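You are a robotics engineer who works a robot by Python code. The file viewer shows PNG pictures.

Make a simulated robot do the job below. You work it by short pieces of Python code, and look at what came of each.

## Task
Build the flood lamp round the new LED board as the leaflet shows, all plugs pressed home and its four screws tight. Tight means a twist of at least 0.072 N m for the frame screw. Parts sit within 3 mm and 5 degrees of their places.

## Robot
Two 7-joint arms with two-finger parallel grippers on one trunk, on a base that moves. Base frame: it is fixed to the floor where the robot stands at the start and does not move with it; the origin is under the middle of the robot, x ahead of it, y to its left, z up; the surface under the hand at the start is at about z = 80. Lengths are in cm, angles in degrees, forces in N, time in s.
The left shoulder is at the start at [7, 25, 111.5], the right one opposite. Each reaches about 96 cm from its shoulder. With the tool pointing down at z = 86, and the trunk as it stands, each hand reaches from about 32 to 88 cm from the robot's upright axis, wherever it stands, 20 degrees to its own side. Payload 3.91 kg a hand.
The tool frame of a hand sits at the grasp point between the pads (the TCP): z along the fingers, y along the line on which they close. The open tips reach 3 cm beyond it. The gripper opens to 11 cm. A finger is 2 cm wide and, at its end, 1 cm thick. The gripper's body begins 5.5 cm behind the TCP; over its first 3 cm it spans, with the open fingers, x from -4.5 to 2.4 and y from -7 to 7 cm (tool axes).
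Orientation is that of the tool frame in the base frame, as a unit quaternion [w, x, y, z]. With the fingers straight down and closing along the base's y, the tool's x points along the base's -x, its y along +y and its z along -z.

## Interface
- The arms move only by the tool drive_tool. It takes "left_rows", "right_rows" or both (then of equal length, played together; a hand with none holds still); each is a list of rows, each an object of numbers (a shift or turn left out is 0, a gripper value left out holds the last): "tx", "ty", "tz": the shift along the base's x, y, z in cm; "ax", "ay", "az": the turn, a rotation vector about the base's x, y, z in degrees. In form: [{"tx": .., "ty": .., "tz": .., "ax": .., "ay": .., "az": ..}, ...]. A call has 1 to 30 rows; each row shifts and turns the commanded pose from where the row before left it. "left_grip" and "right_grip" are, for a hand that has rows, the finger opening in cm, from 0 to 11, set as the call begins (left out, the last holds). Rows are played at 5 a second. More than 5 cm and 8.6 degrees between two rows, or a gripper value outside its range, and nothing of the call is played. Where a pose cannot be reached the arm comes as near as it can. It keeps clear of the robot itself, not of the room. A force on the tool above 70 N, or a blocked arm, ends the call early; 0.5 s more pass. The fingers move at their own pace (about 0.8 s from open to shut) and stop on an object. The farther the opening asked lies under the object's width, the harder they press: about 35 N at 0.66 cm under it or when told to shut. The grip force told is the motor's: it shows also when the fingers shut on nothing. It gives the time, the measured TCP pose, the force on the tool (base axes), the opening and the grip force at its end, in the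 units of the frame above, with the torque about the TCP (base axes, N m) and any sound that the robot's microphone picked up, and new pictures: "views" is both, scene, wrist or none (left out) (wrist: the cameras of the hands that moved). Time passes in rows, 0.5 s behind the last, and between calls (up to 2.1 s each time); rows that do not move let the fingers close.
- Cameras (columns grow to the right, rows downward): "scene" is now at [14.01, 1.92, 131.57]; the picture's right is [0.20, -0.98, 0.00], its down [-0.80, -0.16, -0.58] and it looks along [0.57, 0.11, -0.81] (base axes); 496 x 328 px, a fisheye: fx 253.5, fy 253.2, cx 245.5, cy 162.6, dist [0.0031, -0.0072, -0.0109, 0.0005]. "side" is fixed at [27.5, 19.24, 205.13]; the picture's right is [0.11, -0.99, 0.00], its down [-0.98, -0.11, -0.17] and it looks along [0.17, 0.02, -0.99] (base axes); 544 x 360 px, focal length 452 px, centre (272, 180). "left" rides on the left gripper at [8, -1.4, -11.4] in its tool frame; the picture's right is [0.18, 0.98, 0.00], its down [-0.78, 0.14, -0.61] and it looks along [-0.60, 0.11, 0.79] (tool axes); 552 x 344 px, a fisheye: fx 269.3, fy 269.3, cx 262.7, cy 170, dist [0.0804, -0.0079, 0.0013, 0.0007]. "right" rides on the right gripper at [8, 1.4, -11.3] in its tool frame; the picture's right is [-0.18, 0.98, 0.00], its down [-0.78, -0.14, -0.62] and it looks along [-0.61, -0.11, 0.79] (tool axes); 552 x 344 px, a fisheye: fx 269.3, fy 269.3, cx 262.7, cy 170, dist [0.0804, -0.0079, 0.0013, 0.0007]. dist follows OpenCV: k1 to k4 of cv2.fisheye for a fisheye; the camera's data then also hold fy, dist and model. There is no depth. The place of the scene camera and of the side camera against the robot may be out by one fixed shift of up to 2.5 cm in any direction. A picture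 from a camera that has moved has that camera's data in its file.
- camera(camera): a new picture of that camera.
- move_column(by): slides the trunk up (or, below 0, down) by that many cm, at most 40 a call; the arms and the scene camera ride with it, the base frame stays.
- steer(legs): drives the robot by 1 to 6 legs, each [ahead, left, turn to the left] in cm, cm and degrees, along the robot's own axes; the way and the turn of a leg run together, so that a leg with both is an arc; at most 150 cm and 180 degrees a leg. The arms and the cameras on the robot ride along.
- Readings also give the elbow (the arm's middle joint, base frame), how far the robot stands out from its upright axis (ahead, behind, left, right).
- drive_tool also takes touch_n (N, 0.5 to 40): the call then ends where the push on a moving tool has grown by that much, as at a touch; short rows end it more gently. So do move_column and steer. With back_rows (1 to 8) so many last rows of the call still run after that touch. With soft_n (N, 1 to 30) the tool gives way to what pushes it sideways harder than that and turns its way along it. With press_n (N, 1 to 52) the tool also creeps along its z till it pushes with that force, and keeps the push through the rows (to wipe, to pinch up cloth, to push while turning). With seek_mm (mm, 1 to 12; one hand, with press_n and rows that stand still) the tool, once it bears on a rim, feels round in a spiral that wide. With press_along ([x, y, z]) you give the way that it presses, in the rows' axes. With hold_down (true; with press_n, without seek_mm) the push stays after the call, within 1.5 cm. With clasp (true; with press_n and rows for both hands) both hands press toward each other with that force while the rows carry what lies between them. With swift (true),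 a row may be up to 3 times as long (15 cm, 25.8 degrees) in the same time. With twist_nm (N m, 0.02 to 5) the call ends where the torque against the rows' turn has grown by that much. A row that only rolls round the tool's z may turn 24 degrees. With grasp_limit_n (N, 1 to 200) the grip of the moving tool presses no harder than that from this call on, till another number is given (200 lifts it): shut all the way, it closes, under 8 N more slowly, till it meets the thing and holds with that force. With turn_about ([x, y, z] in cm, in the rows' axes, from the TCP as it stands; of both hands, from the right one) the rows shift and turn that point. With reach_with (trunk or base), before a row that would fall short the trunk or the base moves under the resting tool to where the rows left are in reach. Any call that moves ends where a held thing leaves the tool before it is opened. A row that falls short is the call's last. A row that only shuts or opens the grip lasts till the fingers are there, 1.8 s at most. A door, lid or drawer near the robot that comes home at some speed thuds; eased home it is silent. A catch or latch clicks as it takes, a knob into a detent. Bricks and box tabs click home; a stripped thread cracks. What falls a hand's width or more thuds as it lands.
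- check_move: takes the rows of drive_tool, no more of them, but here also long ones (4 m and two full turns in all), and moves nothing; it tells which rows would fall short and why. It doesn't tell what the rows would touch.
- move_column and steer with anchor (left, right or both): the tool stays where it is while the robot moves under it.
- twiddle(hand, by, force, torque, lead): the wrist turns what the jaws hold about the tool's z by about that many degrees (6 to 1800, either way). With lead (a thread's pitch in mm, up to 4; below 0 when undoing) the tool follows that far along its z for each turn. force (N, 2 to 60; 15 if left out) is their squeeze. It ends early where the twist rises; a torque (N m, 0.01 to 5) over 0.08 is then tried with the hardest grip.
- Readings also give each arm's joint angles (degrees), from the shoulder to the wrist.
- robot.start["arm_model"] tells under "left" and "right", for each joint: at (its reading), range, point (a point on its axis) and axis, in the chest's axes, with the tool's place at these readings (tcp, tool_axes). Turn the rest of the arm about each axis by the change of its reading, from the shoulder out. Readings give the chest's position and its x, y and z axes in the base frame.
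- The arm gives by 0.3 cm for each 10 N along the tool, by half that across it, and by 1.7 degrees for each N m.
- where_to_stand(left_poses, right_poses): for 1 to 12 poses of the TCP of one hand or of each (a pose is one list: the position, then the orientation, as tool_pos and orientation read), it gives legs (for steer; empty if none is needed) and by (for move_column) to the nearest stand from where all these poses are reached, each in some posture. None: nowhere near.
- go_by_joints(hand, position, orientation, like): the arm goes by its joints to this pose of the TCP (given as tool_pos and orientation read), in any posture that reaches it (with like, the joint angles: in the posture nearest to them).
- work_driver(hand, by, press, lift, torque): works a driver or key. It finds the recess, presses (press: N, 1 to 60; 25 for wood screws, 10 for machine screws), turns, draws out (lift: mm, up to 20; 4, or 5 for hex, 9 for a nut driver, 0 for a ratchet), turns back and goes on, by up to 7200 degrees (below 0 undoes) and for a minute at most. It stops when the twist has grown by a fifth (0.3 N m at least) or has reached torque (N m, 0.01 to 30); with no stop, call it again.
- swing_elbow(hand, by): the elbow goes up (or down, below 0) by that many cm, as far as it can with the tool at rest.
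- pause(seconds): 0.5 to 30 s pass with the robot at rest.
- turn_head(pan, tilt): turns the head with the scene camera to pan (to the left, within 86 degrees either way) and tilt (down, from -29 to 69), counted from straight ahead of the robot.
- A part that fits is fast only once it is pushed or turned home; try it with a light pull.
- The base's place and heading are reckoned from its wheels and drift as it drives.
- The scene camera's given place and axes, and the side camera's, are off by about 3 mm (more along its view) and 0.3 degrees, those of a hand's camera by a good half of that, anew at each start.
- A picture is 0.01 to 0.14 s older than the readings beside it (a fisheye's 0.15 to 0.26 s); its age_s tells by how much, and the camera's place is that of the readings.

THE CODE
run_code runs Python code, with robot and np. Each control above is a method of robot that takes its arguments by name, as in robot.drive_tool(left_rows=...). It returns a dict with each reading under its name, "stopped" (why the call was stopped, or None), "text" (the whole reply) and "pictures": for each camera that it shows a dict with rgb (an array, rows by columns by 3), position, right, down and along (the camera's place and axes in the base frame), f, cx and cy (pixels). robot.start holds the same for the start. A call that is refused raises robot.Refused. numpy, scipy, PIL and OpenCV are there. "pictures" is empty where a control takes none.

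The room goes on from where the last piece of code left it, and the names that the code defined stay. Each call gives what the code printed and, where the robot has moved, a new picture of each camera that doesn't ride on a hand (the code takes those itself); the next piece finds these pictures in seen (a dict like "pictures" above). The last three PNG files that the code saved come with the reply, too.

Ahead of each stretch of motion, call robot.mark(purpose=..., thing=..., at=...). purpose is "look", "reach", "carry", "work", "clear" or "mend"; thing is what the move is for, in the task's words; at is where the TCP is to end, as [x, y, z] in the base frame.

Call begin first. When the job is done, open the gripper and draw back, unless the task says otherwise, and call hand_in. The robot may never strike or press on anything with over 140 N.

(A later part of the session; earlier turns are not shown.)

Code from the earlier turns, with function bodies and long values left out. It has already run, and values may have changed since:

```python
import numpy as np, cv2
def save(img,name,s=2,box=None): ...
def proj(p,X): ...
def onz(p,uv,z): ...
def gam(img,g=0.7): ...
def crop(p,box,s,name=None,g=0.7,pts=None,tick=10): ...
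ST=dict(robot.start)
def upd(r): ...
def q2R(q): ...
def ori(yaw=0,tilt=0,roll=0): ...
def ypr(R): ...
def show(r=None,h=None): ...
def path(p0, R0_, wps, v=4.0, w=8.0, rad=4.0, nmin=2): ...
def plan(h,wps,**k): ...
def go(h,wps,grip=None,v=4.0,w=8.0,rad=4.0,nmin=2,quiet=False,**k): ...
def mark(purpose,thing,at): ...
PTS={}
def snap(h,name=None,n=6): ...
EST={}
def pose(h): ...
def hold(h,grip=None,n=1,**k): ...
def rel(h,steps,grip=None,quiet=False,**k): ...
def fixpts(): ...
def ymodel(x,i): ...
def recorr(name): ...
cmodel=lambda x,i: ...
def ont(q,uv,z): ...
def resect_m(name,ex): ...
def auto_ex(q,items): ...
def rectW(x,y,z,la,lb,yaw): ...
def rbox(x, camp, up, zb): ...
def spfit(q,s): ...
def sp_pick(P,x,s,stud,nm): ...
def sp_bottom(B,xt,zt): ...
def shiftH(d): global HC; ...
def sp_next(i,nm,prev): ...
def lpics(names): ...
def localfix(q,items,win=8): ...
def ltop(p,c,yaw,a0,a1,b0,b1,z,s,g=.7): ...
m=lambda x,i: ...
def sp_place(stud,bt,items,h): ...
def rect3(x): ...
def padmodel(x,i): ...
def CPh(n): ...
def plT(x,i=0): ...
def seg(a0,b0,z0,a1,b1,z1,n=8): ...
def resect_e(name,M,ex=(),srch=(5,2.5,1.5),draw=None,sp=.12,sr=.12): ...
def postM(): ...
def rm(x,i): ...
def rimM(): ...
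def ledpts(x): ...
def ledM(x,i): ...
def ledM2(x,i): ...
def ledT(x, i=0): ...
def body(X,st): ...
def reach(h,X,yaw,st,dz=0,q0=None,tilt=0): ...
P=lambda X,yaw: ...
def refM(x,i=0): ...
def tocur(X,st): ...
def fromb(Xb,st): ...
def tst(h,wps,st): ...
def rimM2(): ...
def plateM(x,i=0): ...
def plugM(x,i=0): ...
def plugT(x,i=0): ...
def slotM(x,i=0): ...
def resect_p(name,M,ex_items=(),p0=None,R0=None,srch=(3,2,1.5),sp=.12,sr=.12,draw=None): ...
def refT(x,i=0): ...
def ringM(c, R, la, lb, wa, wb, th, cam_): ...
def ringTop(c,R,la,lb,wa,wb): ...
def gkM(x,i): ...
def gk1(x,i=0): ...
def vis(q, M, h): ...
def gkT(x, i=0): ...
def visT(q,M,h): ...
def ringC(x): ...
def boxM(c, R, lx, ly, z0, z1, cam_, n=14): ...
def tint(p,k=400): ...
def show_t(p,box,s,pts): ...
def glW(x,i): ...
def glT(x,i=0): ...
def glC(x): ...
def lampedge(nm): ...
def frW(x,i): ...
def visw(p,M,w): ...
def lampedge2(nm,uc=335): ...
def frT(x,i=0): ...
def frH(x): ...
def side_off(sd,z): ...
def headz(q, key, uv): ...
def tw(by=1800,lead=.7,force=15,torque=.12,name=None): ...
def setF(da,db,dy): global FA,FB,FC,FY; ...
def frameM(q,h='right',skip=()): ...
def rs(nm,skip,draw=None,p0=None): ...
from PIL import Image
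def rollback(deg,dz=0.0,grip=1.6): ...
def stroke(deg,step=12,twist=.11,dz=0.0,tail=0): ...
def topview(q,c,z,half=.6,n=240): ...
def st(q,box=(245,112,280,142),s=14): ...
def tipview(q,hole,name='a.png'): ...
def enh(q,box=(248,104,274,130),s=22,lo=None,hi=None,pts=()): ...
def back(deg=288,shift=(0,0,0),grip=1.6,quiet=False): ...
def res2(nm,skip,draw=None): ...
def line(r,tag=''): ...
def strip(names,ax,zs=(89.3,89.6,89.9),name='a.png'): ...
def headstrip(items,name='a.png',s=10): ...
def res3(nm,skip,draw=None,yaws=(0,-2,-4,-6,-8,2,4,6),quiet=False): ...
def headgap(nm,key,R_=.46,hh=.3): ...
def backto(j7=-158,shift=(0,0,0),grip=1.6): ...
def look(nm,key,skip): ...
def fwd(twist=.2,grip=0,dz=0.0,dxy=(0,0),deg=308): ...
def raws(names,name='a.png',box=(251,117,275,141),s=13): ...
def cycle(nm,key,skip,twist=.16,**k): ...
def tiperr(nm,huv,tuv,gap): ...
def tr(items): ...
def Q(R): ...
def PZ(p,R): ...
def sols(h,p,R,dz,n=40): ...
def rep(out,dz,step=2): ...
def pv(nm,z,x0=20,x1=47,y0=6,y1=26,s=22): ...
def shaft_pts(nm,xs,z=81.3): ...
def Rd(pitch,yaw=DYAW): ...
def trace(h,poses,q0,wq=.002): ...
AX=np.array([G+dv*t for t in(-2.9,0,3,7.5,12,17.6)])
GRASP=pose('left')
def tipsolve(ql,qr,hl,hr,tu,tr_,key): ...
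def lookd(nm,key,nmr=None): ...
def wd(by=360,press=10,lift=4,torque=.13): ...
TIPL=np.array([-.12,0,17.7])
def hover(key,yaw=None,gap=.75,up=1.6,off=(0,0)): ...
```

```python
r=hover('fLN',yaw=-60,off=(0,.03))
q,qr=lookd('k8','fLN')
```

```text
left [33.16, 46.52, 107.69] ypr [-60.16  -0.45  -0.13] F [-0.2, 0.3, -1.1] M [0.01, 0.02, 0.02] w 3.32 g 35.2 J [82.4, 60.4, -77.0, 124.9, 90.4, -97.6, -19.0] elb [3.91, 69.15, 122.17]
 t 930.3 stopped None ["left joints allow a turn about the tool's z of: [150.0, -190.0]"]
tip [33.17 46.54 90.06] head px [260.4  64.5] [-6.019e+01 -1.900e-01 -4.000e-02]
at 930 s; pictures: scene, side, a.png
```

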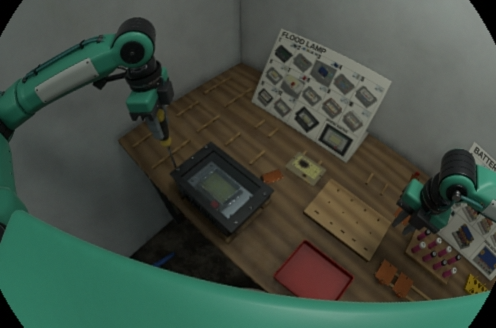

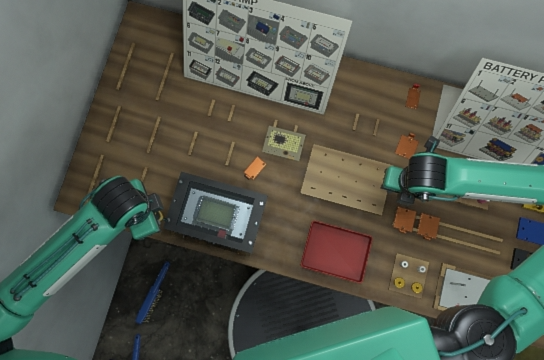

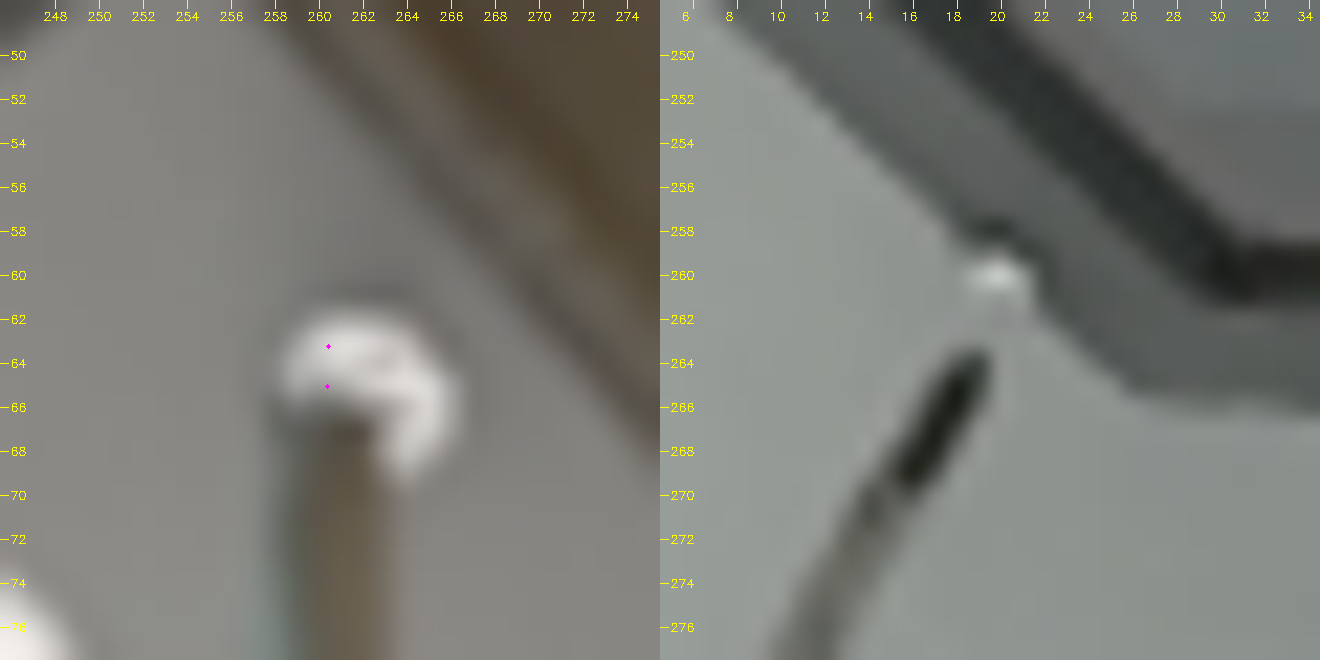

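```python
def aim(q,huv,tuv):
    e=onz(q,np.array(huv,float),89.3)-onz(q,np.array(tuv,float),89.3); print(e.round(2)); return e
e=aim(q,(262.1,65.5),(260.6,63.7))
r=rel('left',[(e[0]*.9,e[1]*.9,-.12),(0,0,0)])
q,qr=lookd('k9','fLN')
```

```text
[ 0.26 -0.05  0.  ]
left [33.51, 46.58, 107.5] ypr [-60.16  -0.45  -0.13] F [0.3, -0.6, -0.3] M [0.01, 0.0, 0.01] w 3.32 g 34.6 J [82.2, 60.1, -77.1, 124.5, 90.1, -97.4, -19.1] elb [4.24, 69.03, 121.87]
 t 931.0 stopped None ["left joints allow a turn about the tool's z of: [150.0, -190.0]"]
tip [33.43 46.63 89.77] head px [258.   64.3] [-6.023e+01 -3.400e-01  1.000e-02]
at 931 s; pictures: scene, side, a.png
```

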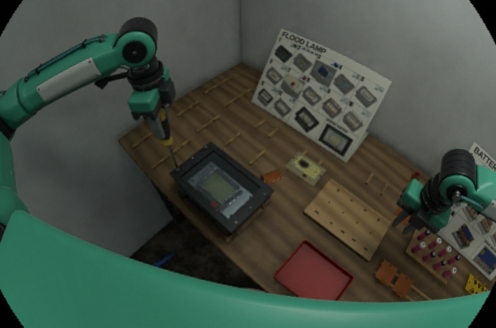

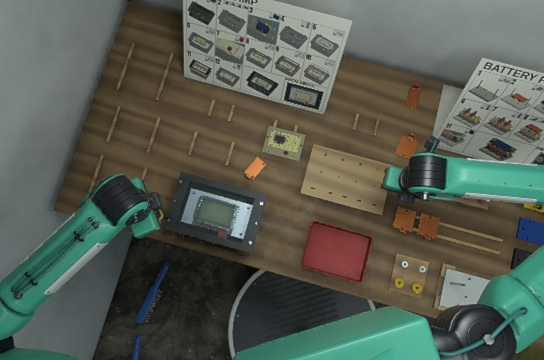

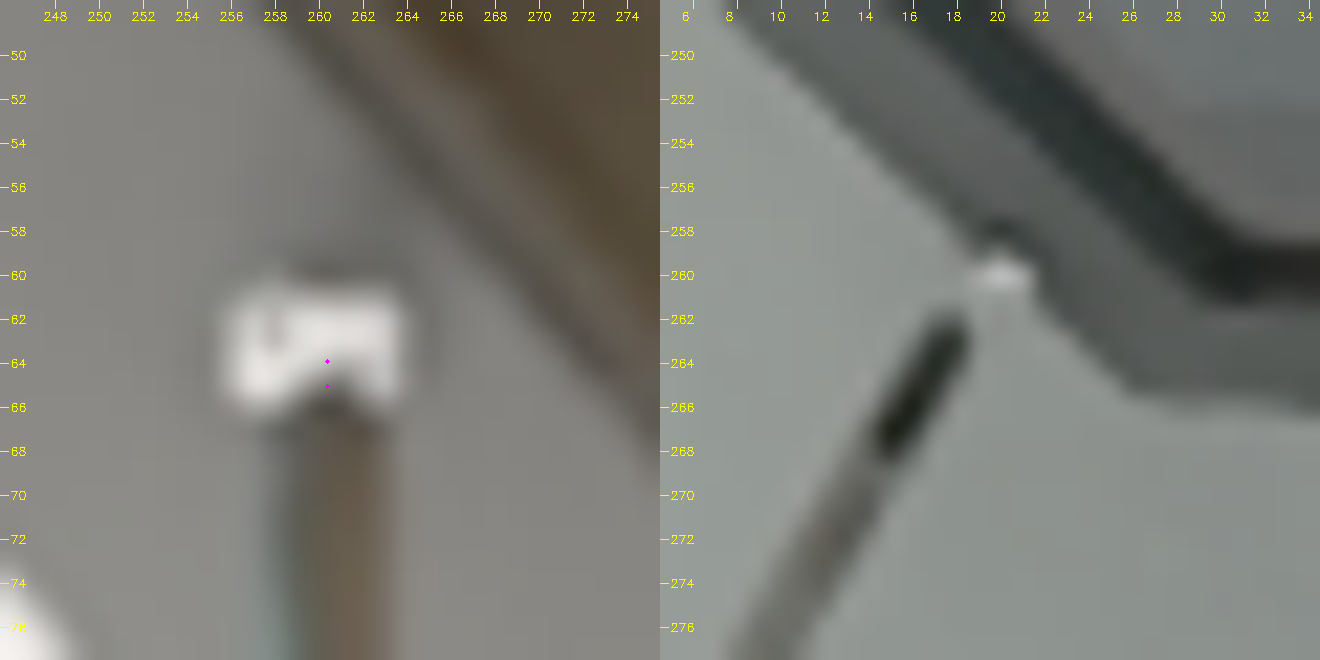

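```python
mark('work','near left frame screw, with the screwdriver',np.array(ST['left_tool_pos'])+[0,0,-.7])
r=wd(by=720)
q,qr=lookd('k10','fLN')
```

```text
clock: 959.5 | left_tool_pos: [33.21, 46.36, 106.76] | left_wrist_force: [-0.9, 0.1, -0.3] | left_moment: [0.01, 0.02, 0.01] | left_grip_width: 3.28 | left_grasp_force: 35.0 | left_joint angles: [78.3, 60.0, -73.0, 125.6, 88.1, -98.7, -57.7] | left_elbow: [3.85, 68.71, 120.27] | turned: 40.0 | stopped: the twist has grown | stopped: the twist has grown [-99.33  -0.7    0.59] dt 28.5
tip [33.39 46.39 89.07] head px [259.1  65.3] [-99.15  -0.71   0.57]
at 960 s; pictures: scene, side, a.png
```

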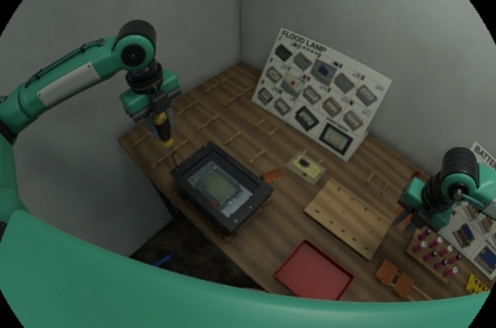

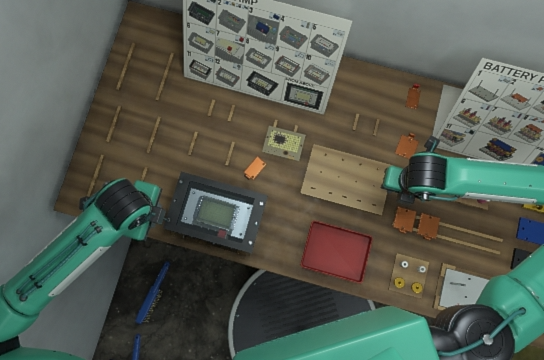

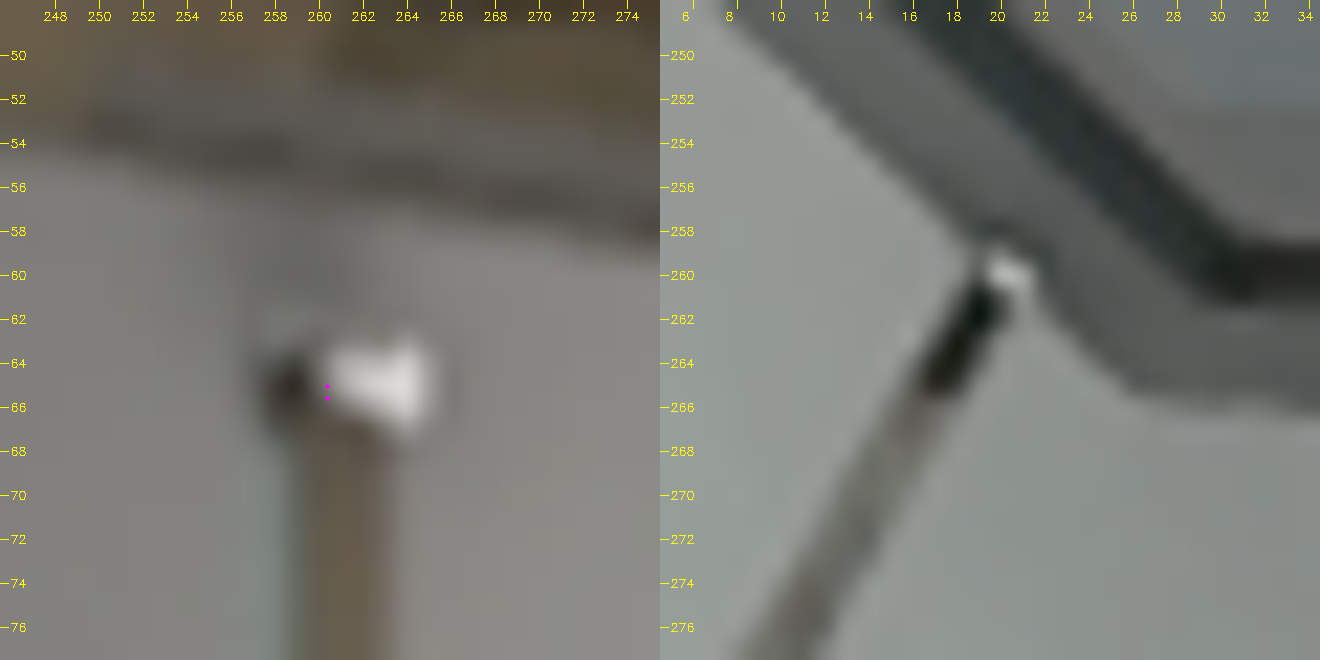

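```python
r=hover('fLF',yaw=-60,off=(.06,0.0))
q,qr=lookd('k11','fLF')
```

```text
left [43.61, 45.1, 107.71] ypr [-59.75   0.14   0.21] F [0.2, 0.7, -0.1] M [0.02, -0.04, -0.04] w 3.28 g 34.8 J [82.1, 46.0, -74.7, 108.6, 87.5, -100.6, -21.2] elb [13.52, 66.27, 120.27]
 t 961.7 stopped None ["left joints allow a turn about the tool's z of: [150.0, -190.0]"]
tip [43.74 45.03 89.96] head px [258.1  63.4] [-59.86   0.07   0.24]
at 962 s; pictures: scene, side, a.png
```

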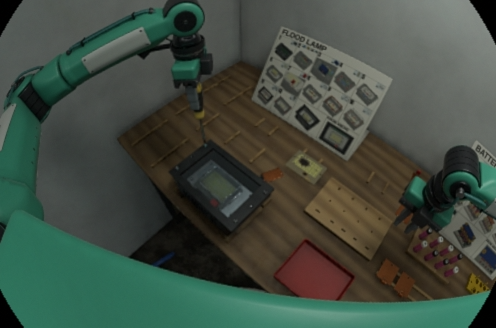

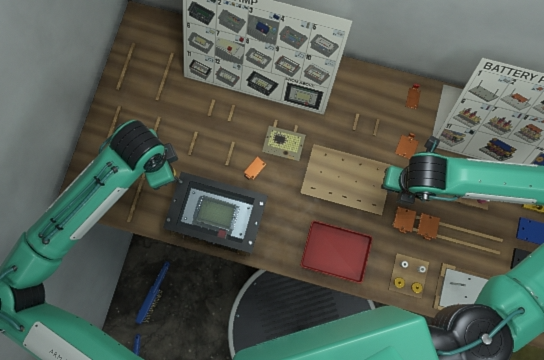

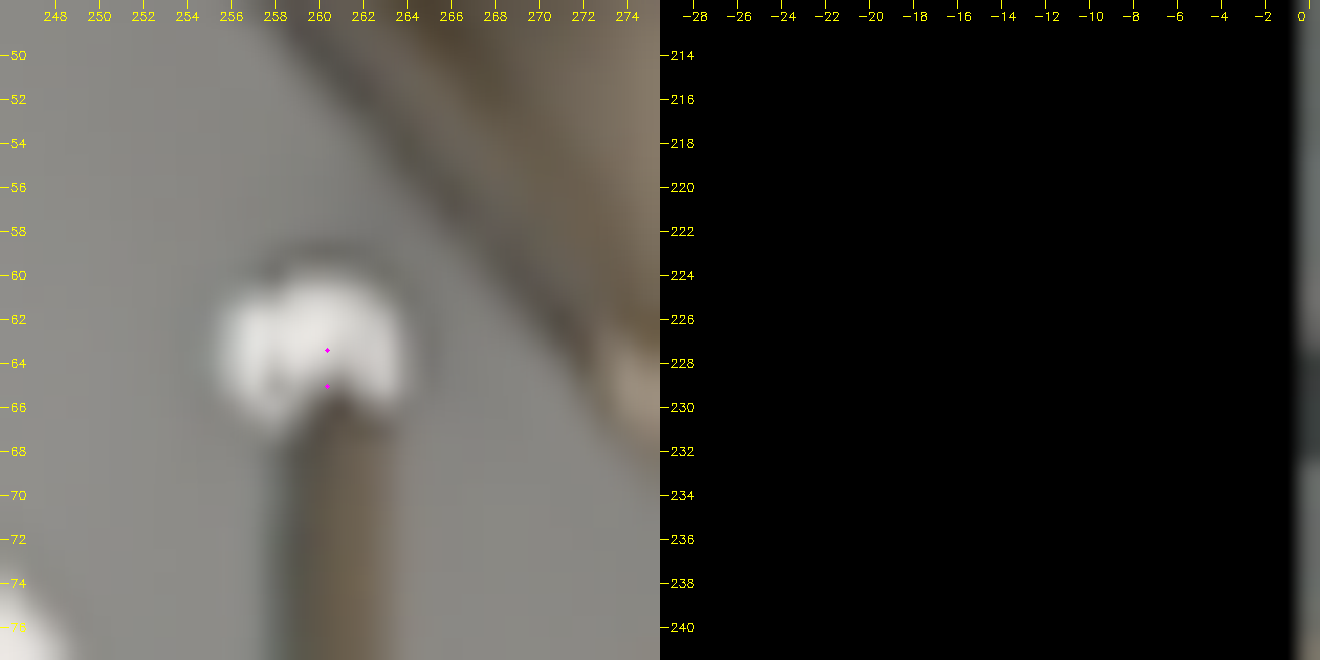

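```python
mark('work','far left frame screw, with the screwdriver',np.array(ST['left_tool_pos'])+[0,0,-.8])
r=wd(by=720)
snap('left',n=2); q=snap('left','k12',n=16)
crop(q,(240,45,282,85),18,name='a.png',g=.5)
print(ST.get('heard'))
```

```text
clock: 985.6 | left_tool_pos: [43.67, 44.87, 106.76] | left_wrist_force: [-0.1, -0.5, -0.6] | left_moment: [-0.04, -0.05, 0.02] | left_grip_width: 3.28 | left_grasp_force: 34.9 | left_joint angles: [79.2, 45.3, -72.7, 108.6, 85.7, -101.5, 40.7] | left_elbow: [13.78, 65.66, 118.6] | turned: 4.0 | stopped: the twist has grown | stopped: the twist has grown [ 2.06 -0.23  0.12] dt 23.9
snap
at 986 s; pictures: scene, side, a.png
```

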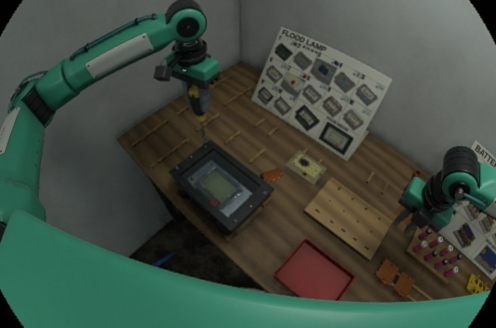

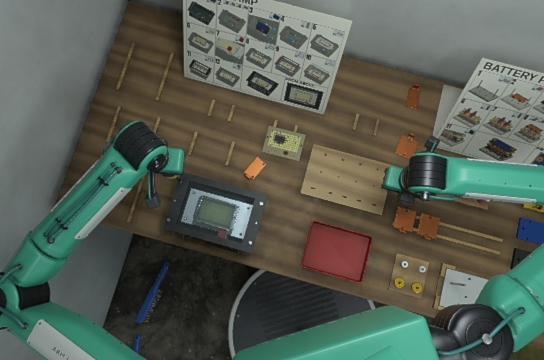

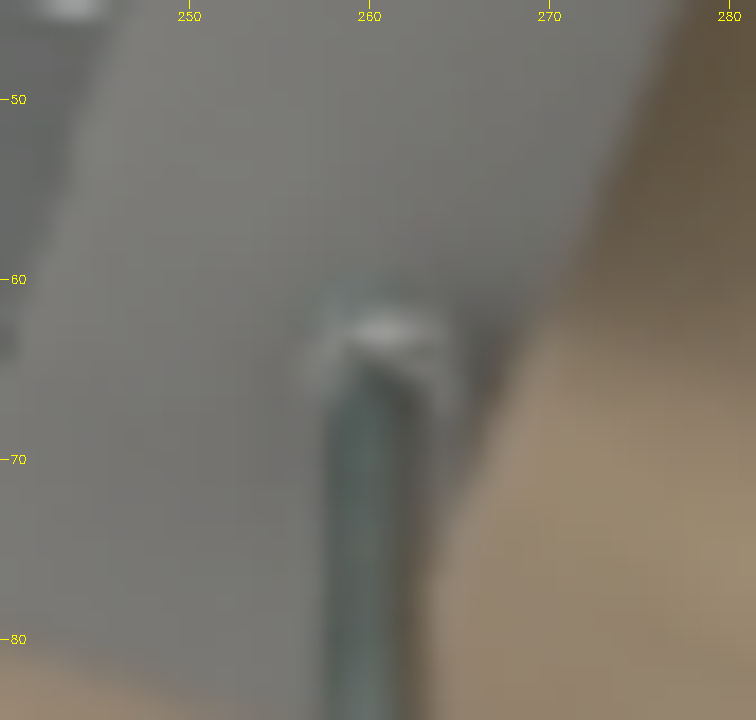

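```python
EST.pop('left',None); p,R=pose('left'); print(GRASP[0],ypr(GRASP[1]))
GB=GRASP[0]-Rd(3).apply([0,0,.25])
LW3=[(p+[0,0,3.2],ori(-8)),(np.array([42.5,33,110.5]),ori(-95)),(np.array([41.5,20.5,110.]),ori(195,-18)),(np.array([39.5,15.5,102.5]),Rd(40)),(np.array([32,14.5,93.5]),Rd(15)),(GB+[0,0,6],Rd(3.2)),(GB+[0,0,1.6],Rd(3.2))]
rows=plan('left',LW3,v=3.8,w=8.0,rad=3); print(len(rows))
ps=path(p,R,LW3,v=3.8,w=8,rad=3); rep(trace('left',ps,ST['left_joint angles']),0,3)
rows_c=plan('left',LW3,v=5,w=11,rad=3); c=robot.check_move(left_rows=rows_c)['text']; print(len(rows_c),c)
```

```text
[26.82783993 15.38685455 81.59567554] [170.71 -86.88  -1.06]
34
[  80.   45.  -72.  108.   87. -102.   36.] e0.00 tcp [ 44.  45. 108.] elb [ 14.  66. 119.] wr [ 44.  45. 127.] wr/chest [55. 21.  4.] tip [44. 45. 90.]
[  82.   43.  -72.  110.   89. -104.   17.] e0.00 tcp [ 43.  42. 110.] elb [ 16.  65. 120.] wr [ 43.  42. 129.] wr/chest [54. 19.  6.] tip [43. 42. 92.]
[  82.   40.  -72.  112.   89. -104.   -2.] e0.00 tcp [ 43.  39. 110.] elb [ 17.  64. 120.] wr [ 43.  39. 129.] wr/chest [52. 16.  6.] tip [43. 39. 92.]
[  83.   37.  -72.  113.   90. -104.  -21.] e0.00 tcp [ 43.  36. 110.] elb [ 19.  63. 120.] wr [ 43.  36. 129.] wr/chest [51. 13.  6.] tip [43. 36. 92.]
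[  83.   33.  -73.  115.   90. -105.  -40.] e0.00 tcp [ 42.  33. 110.] elb [ 21.  62. 120.] wr [ 42.  32. 129.] wr/chest [49. 10.  6.] tip [43. 33. 93.]
[  85.   28.  -75.  118.   85. -104.  -55.] e0.00 tcp [ 42.  28. 110.] elb [ 24.  59. 121.] wr [ 40.  27. 129.] wr/chest [45.  6.  6.] tip [44. 30. 93.]
[  87.   24.  -78.  122.   80. -103.  -71.] e0.00 tcp [ 42.  24. 110.] elb [ 27.  57. 122.] wr [ 38.  22. 129.] wr/chest [41.  3.  5.] tip [45. 26. 93.]
[ 87.  20. -82. 125.  73. -99. -86.] e0.00 tcp [ 41.  21. 109.] elb [ 28.  55. 122.] wr [ 35.  19. 127.] wr/chest [37.  1.  4.] tip [47. 22. 92.]
[ 84.  19. -92. 136.  44. -92. -87.] e0.00 tcp [ 40.  17. 105.] elb [ 29.  55. 120.] wr [ 28.  18. 120.] wr/chest [30.  2. -4.] tip [51. 17. 91.]
[  74.   18. -113.  141.   -1.  -93.  -82.] e0.00 tcp [36. 15. 99.] elb [ 28.  53. 112.] wr [ 20.  17. 108.] wr/chest [ 23.   5. -15.] tip [52. 13. 90.]
[  60.   14. -138.  132.  -47. -105.  -74.] e0.00 tcp [29. 15. 90.] elb [ 25.  50. 103.] wr [11. 18. 93.] wr/chest [ 14.   9. -30.] tip [47. 12. 88.]
[  53.   14. -144.  120.  -59. -106.  -68.] e0.00 tcp [27. 15. 83.] elb [22. 49. 99.] wr [ 8. 18. 84.] wr/chest [ 12.  10. -39.] tip [44. 13. 82.]
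[  53.   14. -144.  120.  -59. -106.  -68.] e0.00 tcp [27. 15. 83.] elb [22. 49. 99.] wr [ 8. 18. 84.] wr/chest [ 12.  10. -39.] tip [44. 13. 82.]
26 every row is in reach
at 986 s; pictures: scene, side
```

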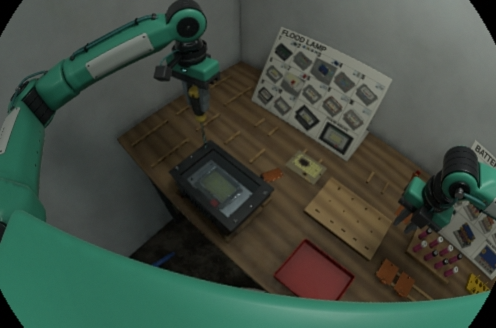

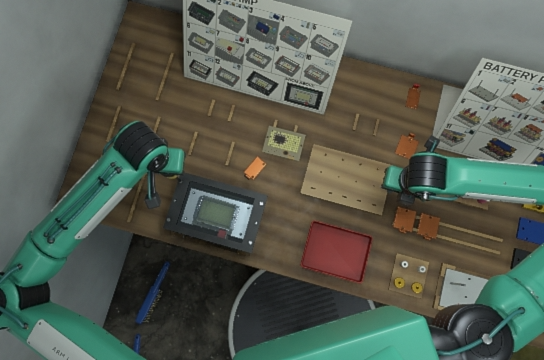

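```python
LW3=[(p+[0,0,3.2],R),(np.array([42.5,33,110.5]),ori(-95)),(np.array([41.5,20.5,110.]),ori(195,-18)),(np.array([39.5,15.5,102.5]),Rd(40)),(np.array([32,14.5,93.5]),Rd(15)),(GB+[0,0,6],Rd(3.2)),(GB+[0,0,1.8],Rd(3.2))]
rows=plan('left',LW3,v=4.0,w=8.4,rad=3); print(len(rows))
mark('carry','screwdriver back to its place',GB)
k=len(rows)-30 if len(rows)>30 else 0
n1=len(rows) if k==0 else len(rows)-max(k,4)
c=robot.check_move(left_rows=rows[:n1])['text']; assert 'every row' in c,c
r=upd(robot.drive_tool(left_rows=rows[:n1])); show(r,'left')
if not r['stopped'] and n1<len(rows):
    r=upd(robot.drive_tool(left_rows=rows[n1:])); show(r,'left')
snap('left',n=2); q=snap('left','k13',n=12)
crop(q,(160,20,370,200),5,name='a.png',g=.65,pts=list(proj(q,AX)))
```

```text
34
left [31.92, 14.62, 93.61] ypr [171.87 -74.53   0.3 ] F [-0.1, -0.7, -0.5] M [0.02, 0.06, 0.02] w 3.28 g 35.2 J [62.3, 17.0, -127.8, 136.8, -34.9, -99.1, -80.2] elb [24.57, 52.22, 104.75]
 t 992.8 stopped None ["left joints allow a turn about the tool's z of: [120.0, -360.0]"]
left [26.52, 15.42, 83.51] ypr [ 1.7208e+02 -8.6430e+01  1.2000e-01] F [-0.3, -0.6, -0.4] M [0.04, 0.03, -0.01] w 3.28 g 35.0 J [38.5, 27.2, -126.3, 120.2, -69.7, -87.8, -77.5] elb [11.14, 53.53, 94.59]
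 t 994.5 stopped None ["left joints allow a turn about the tool's z of: [100.0, -250.0]"]
at 995 s; pictures: scene, side, a.png
```

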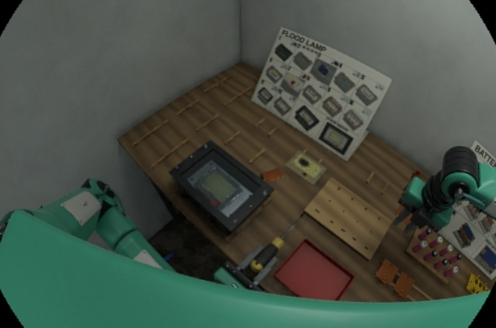

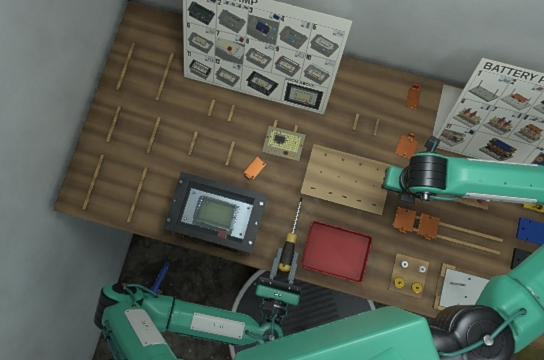

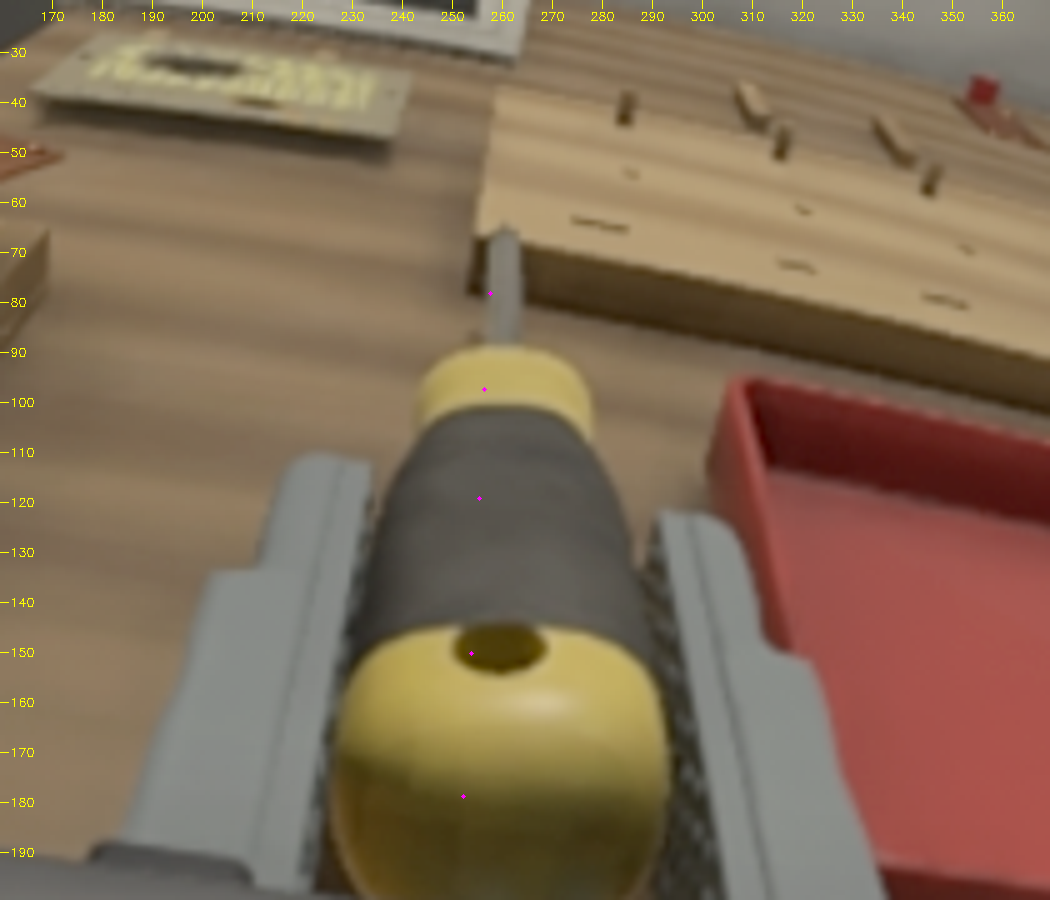

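```python
r=rel('left',[(0,0,-.5)]*3+[(0,0,-.25)]*4,touch_n=2.5)
print(r['left_tool_pos'])
assert r['left_tool_pos'][2]<82.0
mark('clear','screwdriver',[36,12,100])
r=hold('left',4.3,n=2)
snap('left',n=2); q=snap('left','k14',n=8)
crop(q,(160,20,370,200),5,name='a.png',g=.65,pts=list(proj(q,AX)))
```

```text
left [26.59, 15.29, 81.59] ypr [ 1.719e+02 -8.659e+01 -7.000e-02] F [-1.3, -0.4, -0.7] M [-0.01, 0.05, 0.02] w 3.28 g 34.8 J [37.5, 26.9, -126.1, 117.0, -70.5, -87.0, -75.3] elb [10.69, 52.88, 94.41]
 t 996.3 stopped stopped in row 6 (left hand): the force on the tool changed by as much as was asked; the commanded pose now lies on the row's line, as far along as the tool got ["left joints allow a turn about the tool's z of: [100.0, -250.0]", "stopped in row 6 (left hand): the force on the tool changed by as much as was asked; the commanded pose now lies on the row's line, as far along as the tool got"]
[26.59, 15.29, 81.59]
left [26.63, 15.33, 81.57] ypr [172.   -86.43   0.2 ] F [0.8, 0.2, 0.1] M [0.0, 0.02, 0.02] w 4.27 g 0.0 J [37.5, 26.9, -126.1, 117.0, -70.4, -86.9, -75.3] elb [10.58, 53.23, 94.35]
 t 997.1 stopped None ["left joints allow a turn about the tool's z of: [100.0, -250.0]"]
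at 997 s; pictures: scene, side, a.png
```

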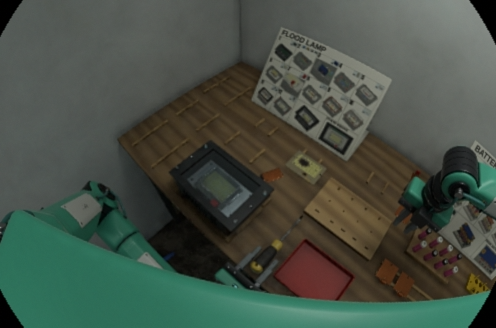

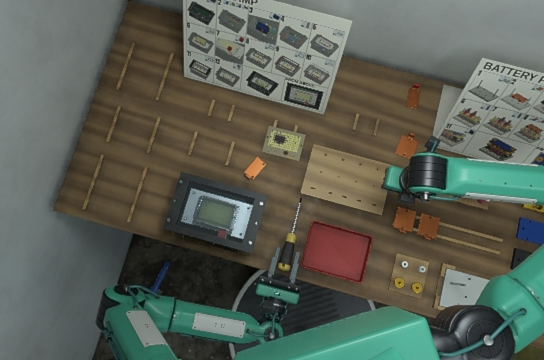

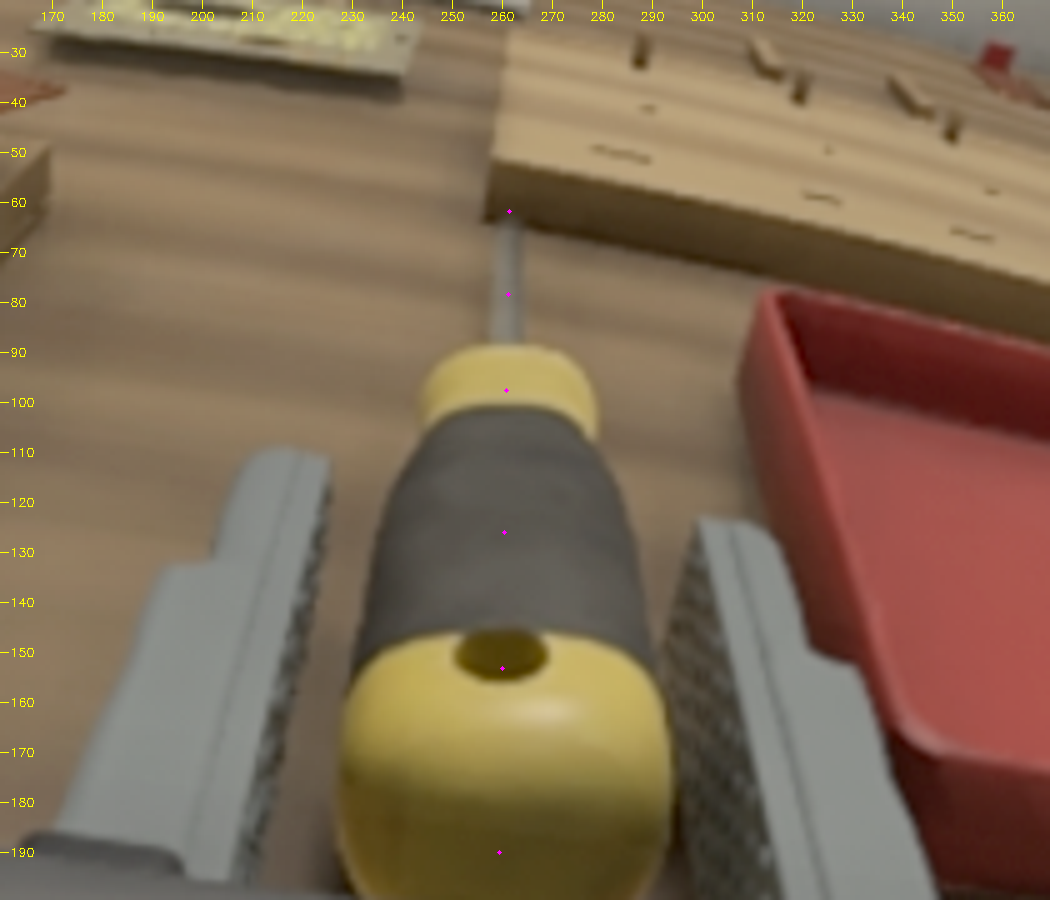

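```python
EST.pop('left',None); p,R=pose('left')
FIN=np.array([40,14.5,103.5])
LW4=[(p+[0,0,6],R),(np.array([32,14.5,93.5]),Rd(15)),(FIN,Rd(40))]
rows=plan('left',LW4,v=3.5,w=7.5,rad=2.5); c=robot.check_move(left_rows=rows)['text']; assert 'every row' in c,c
mark('clear','hands clear of the lamp',FIN)
r=go('left',LW4,v=3.5,w=7.5,rad=2.5)
snap('left',n=2); q=snap('left','fin',n=16)
save(gam(q['rgb'],.65),'a.png',s=2.4)
sd=snap('side',n=16); sc_=snap('scene',n=16)
a=crop(sd,(155,160,275,265),7,g=.6); b=crop(sc_,(165,135,285,240),7,g=.6)
Image.fromarray(np.hstack([a,b])).save('b.png')
s0=robot.start['pictures']['side']['rgb']
Image.fromarray(np.vstack([gam(s0,.8),gam(sd['rgb'],.8)])).resize((1088,1440),Image.LANCZOS).save('c.png')
```

```text
left [40.1, 14.34, 103.42] ypr [ 1.7165e+02 -5.0200e+01  1.0000e-02] F [0.1, -0.4, 1.1] M [-0.02, 0.02, 0.03] w 4.27 g 0.1 J [61.8, 17.4, -84.9, 137.4, 17.9, -96.5, -106.7] elb [25.15, 52.1, 105.9]
 t 999.6 stopped None ["left joints allow a turn about the tool's z of: [140.0, -160.0]"]
at 1000 s; pictures: scene, side, a.png, b.png, c.png
```

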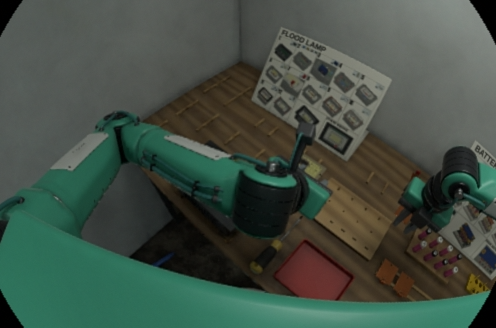

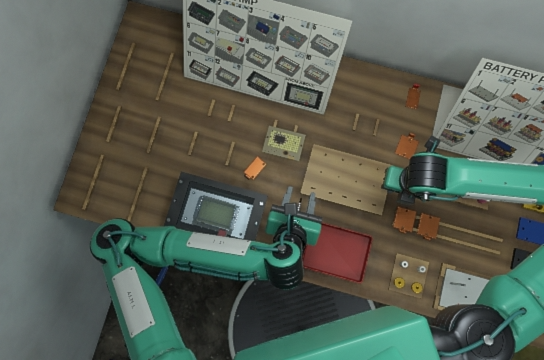

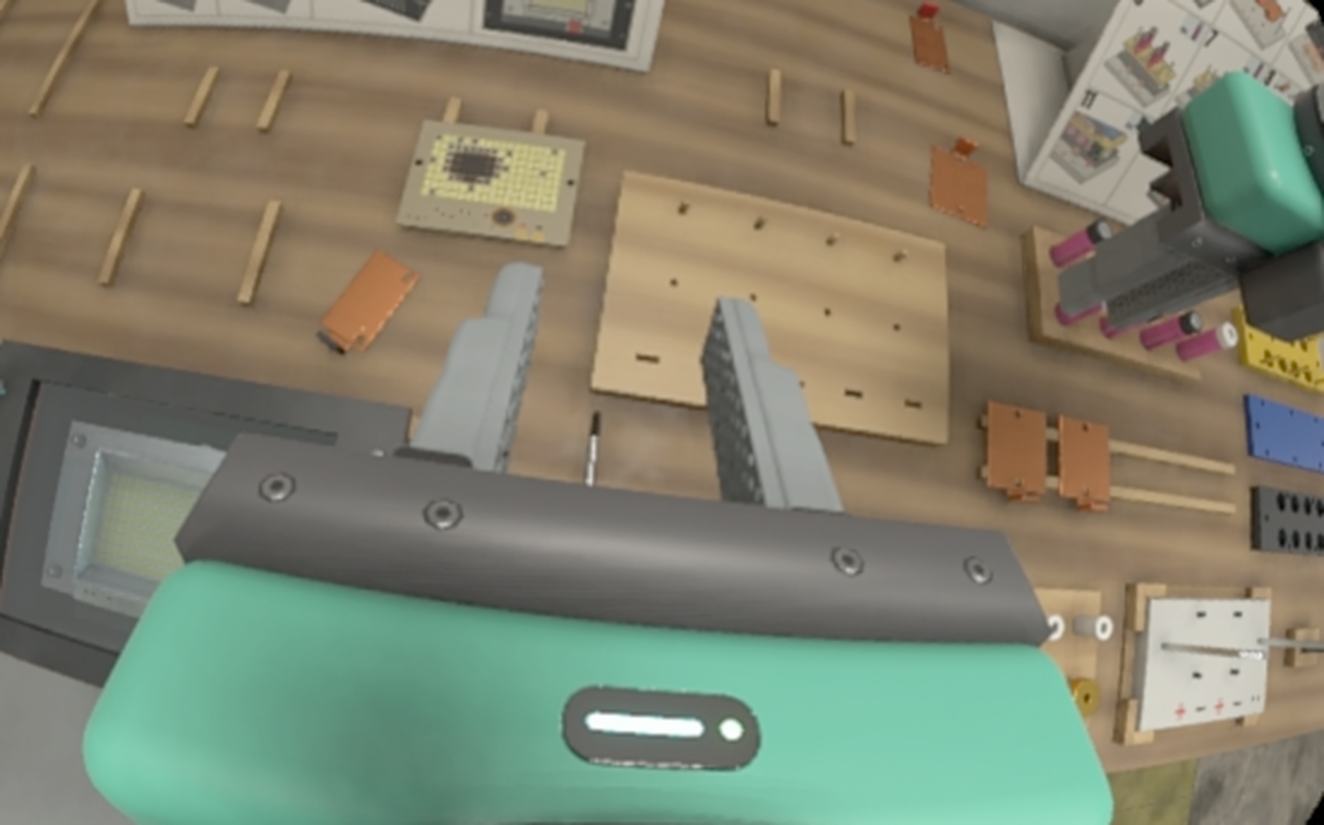

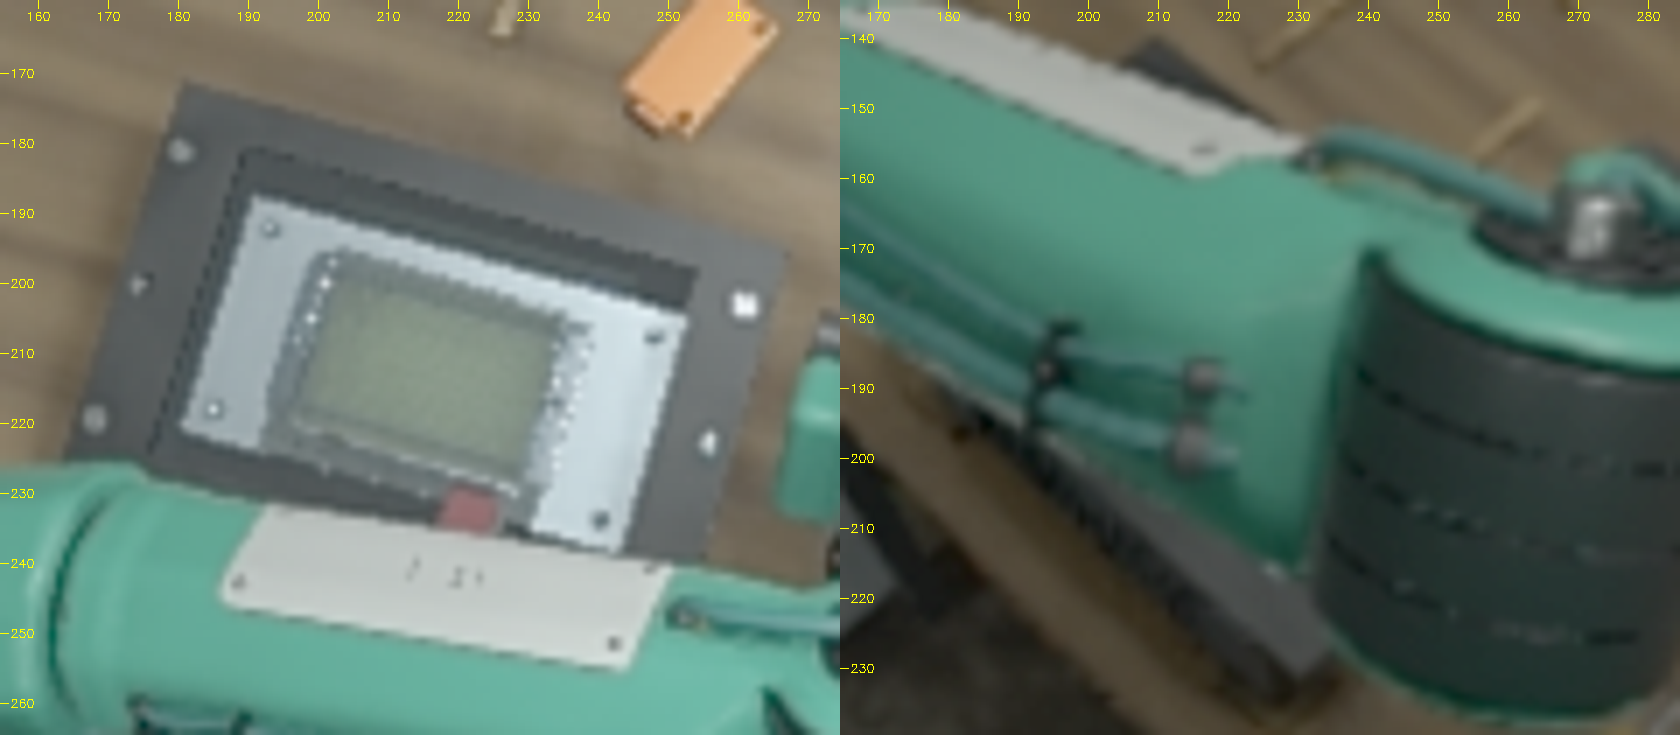

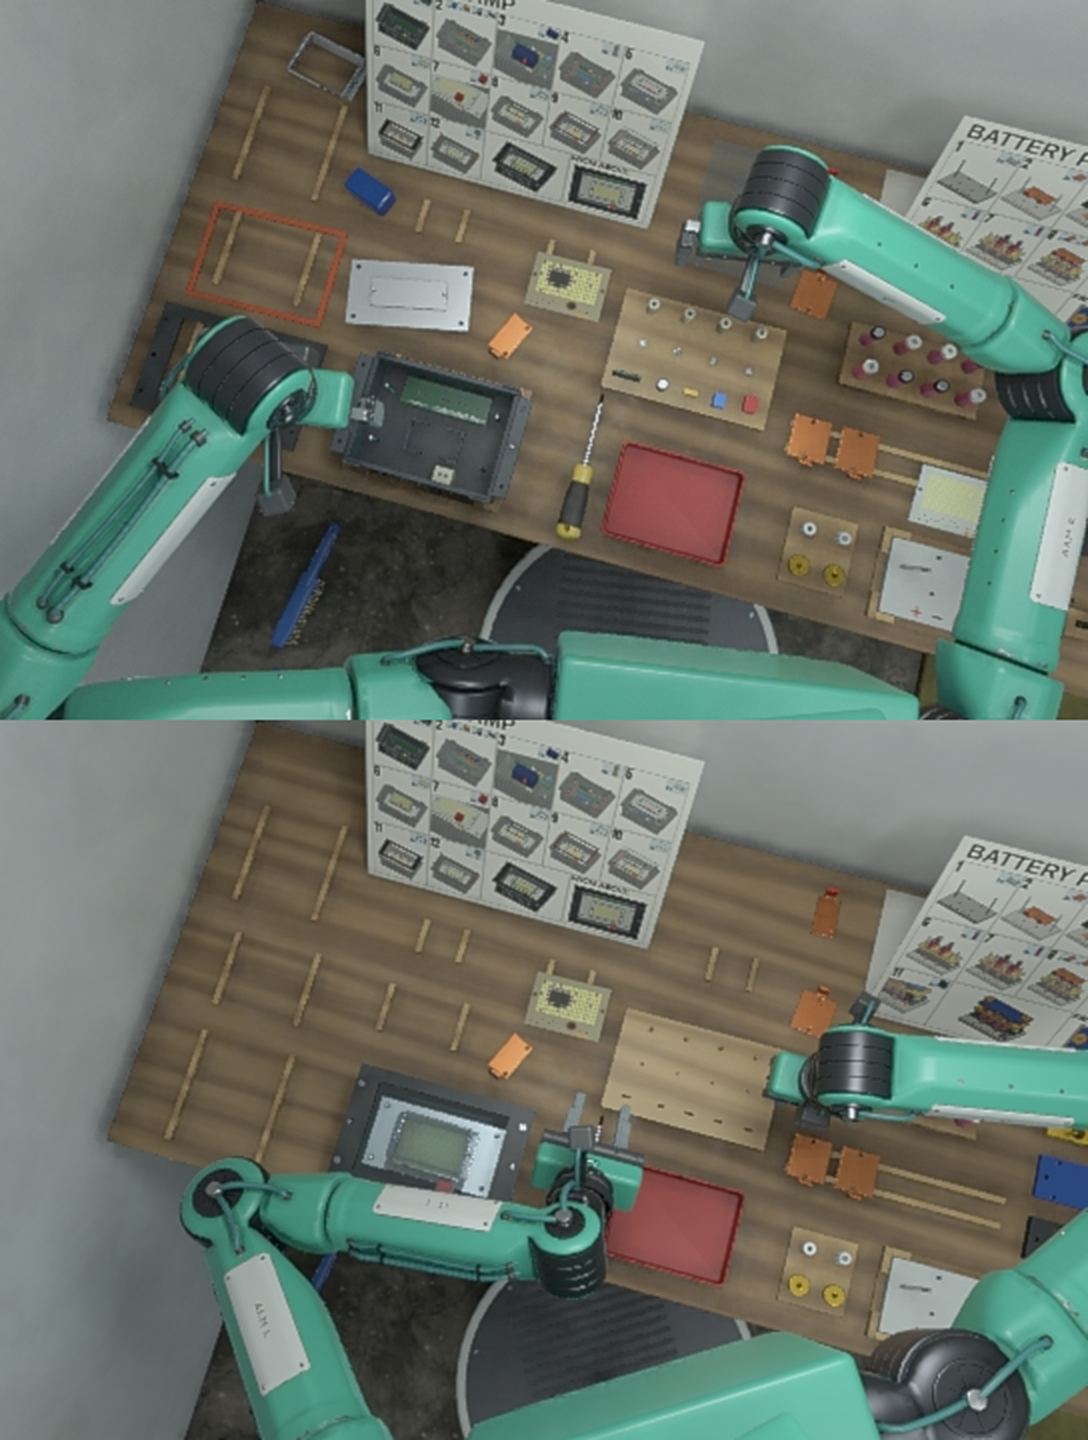

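Request:
hand_in()

```text
Handed in.
```

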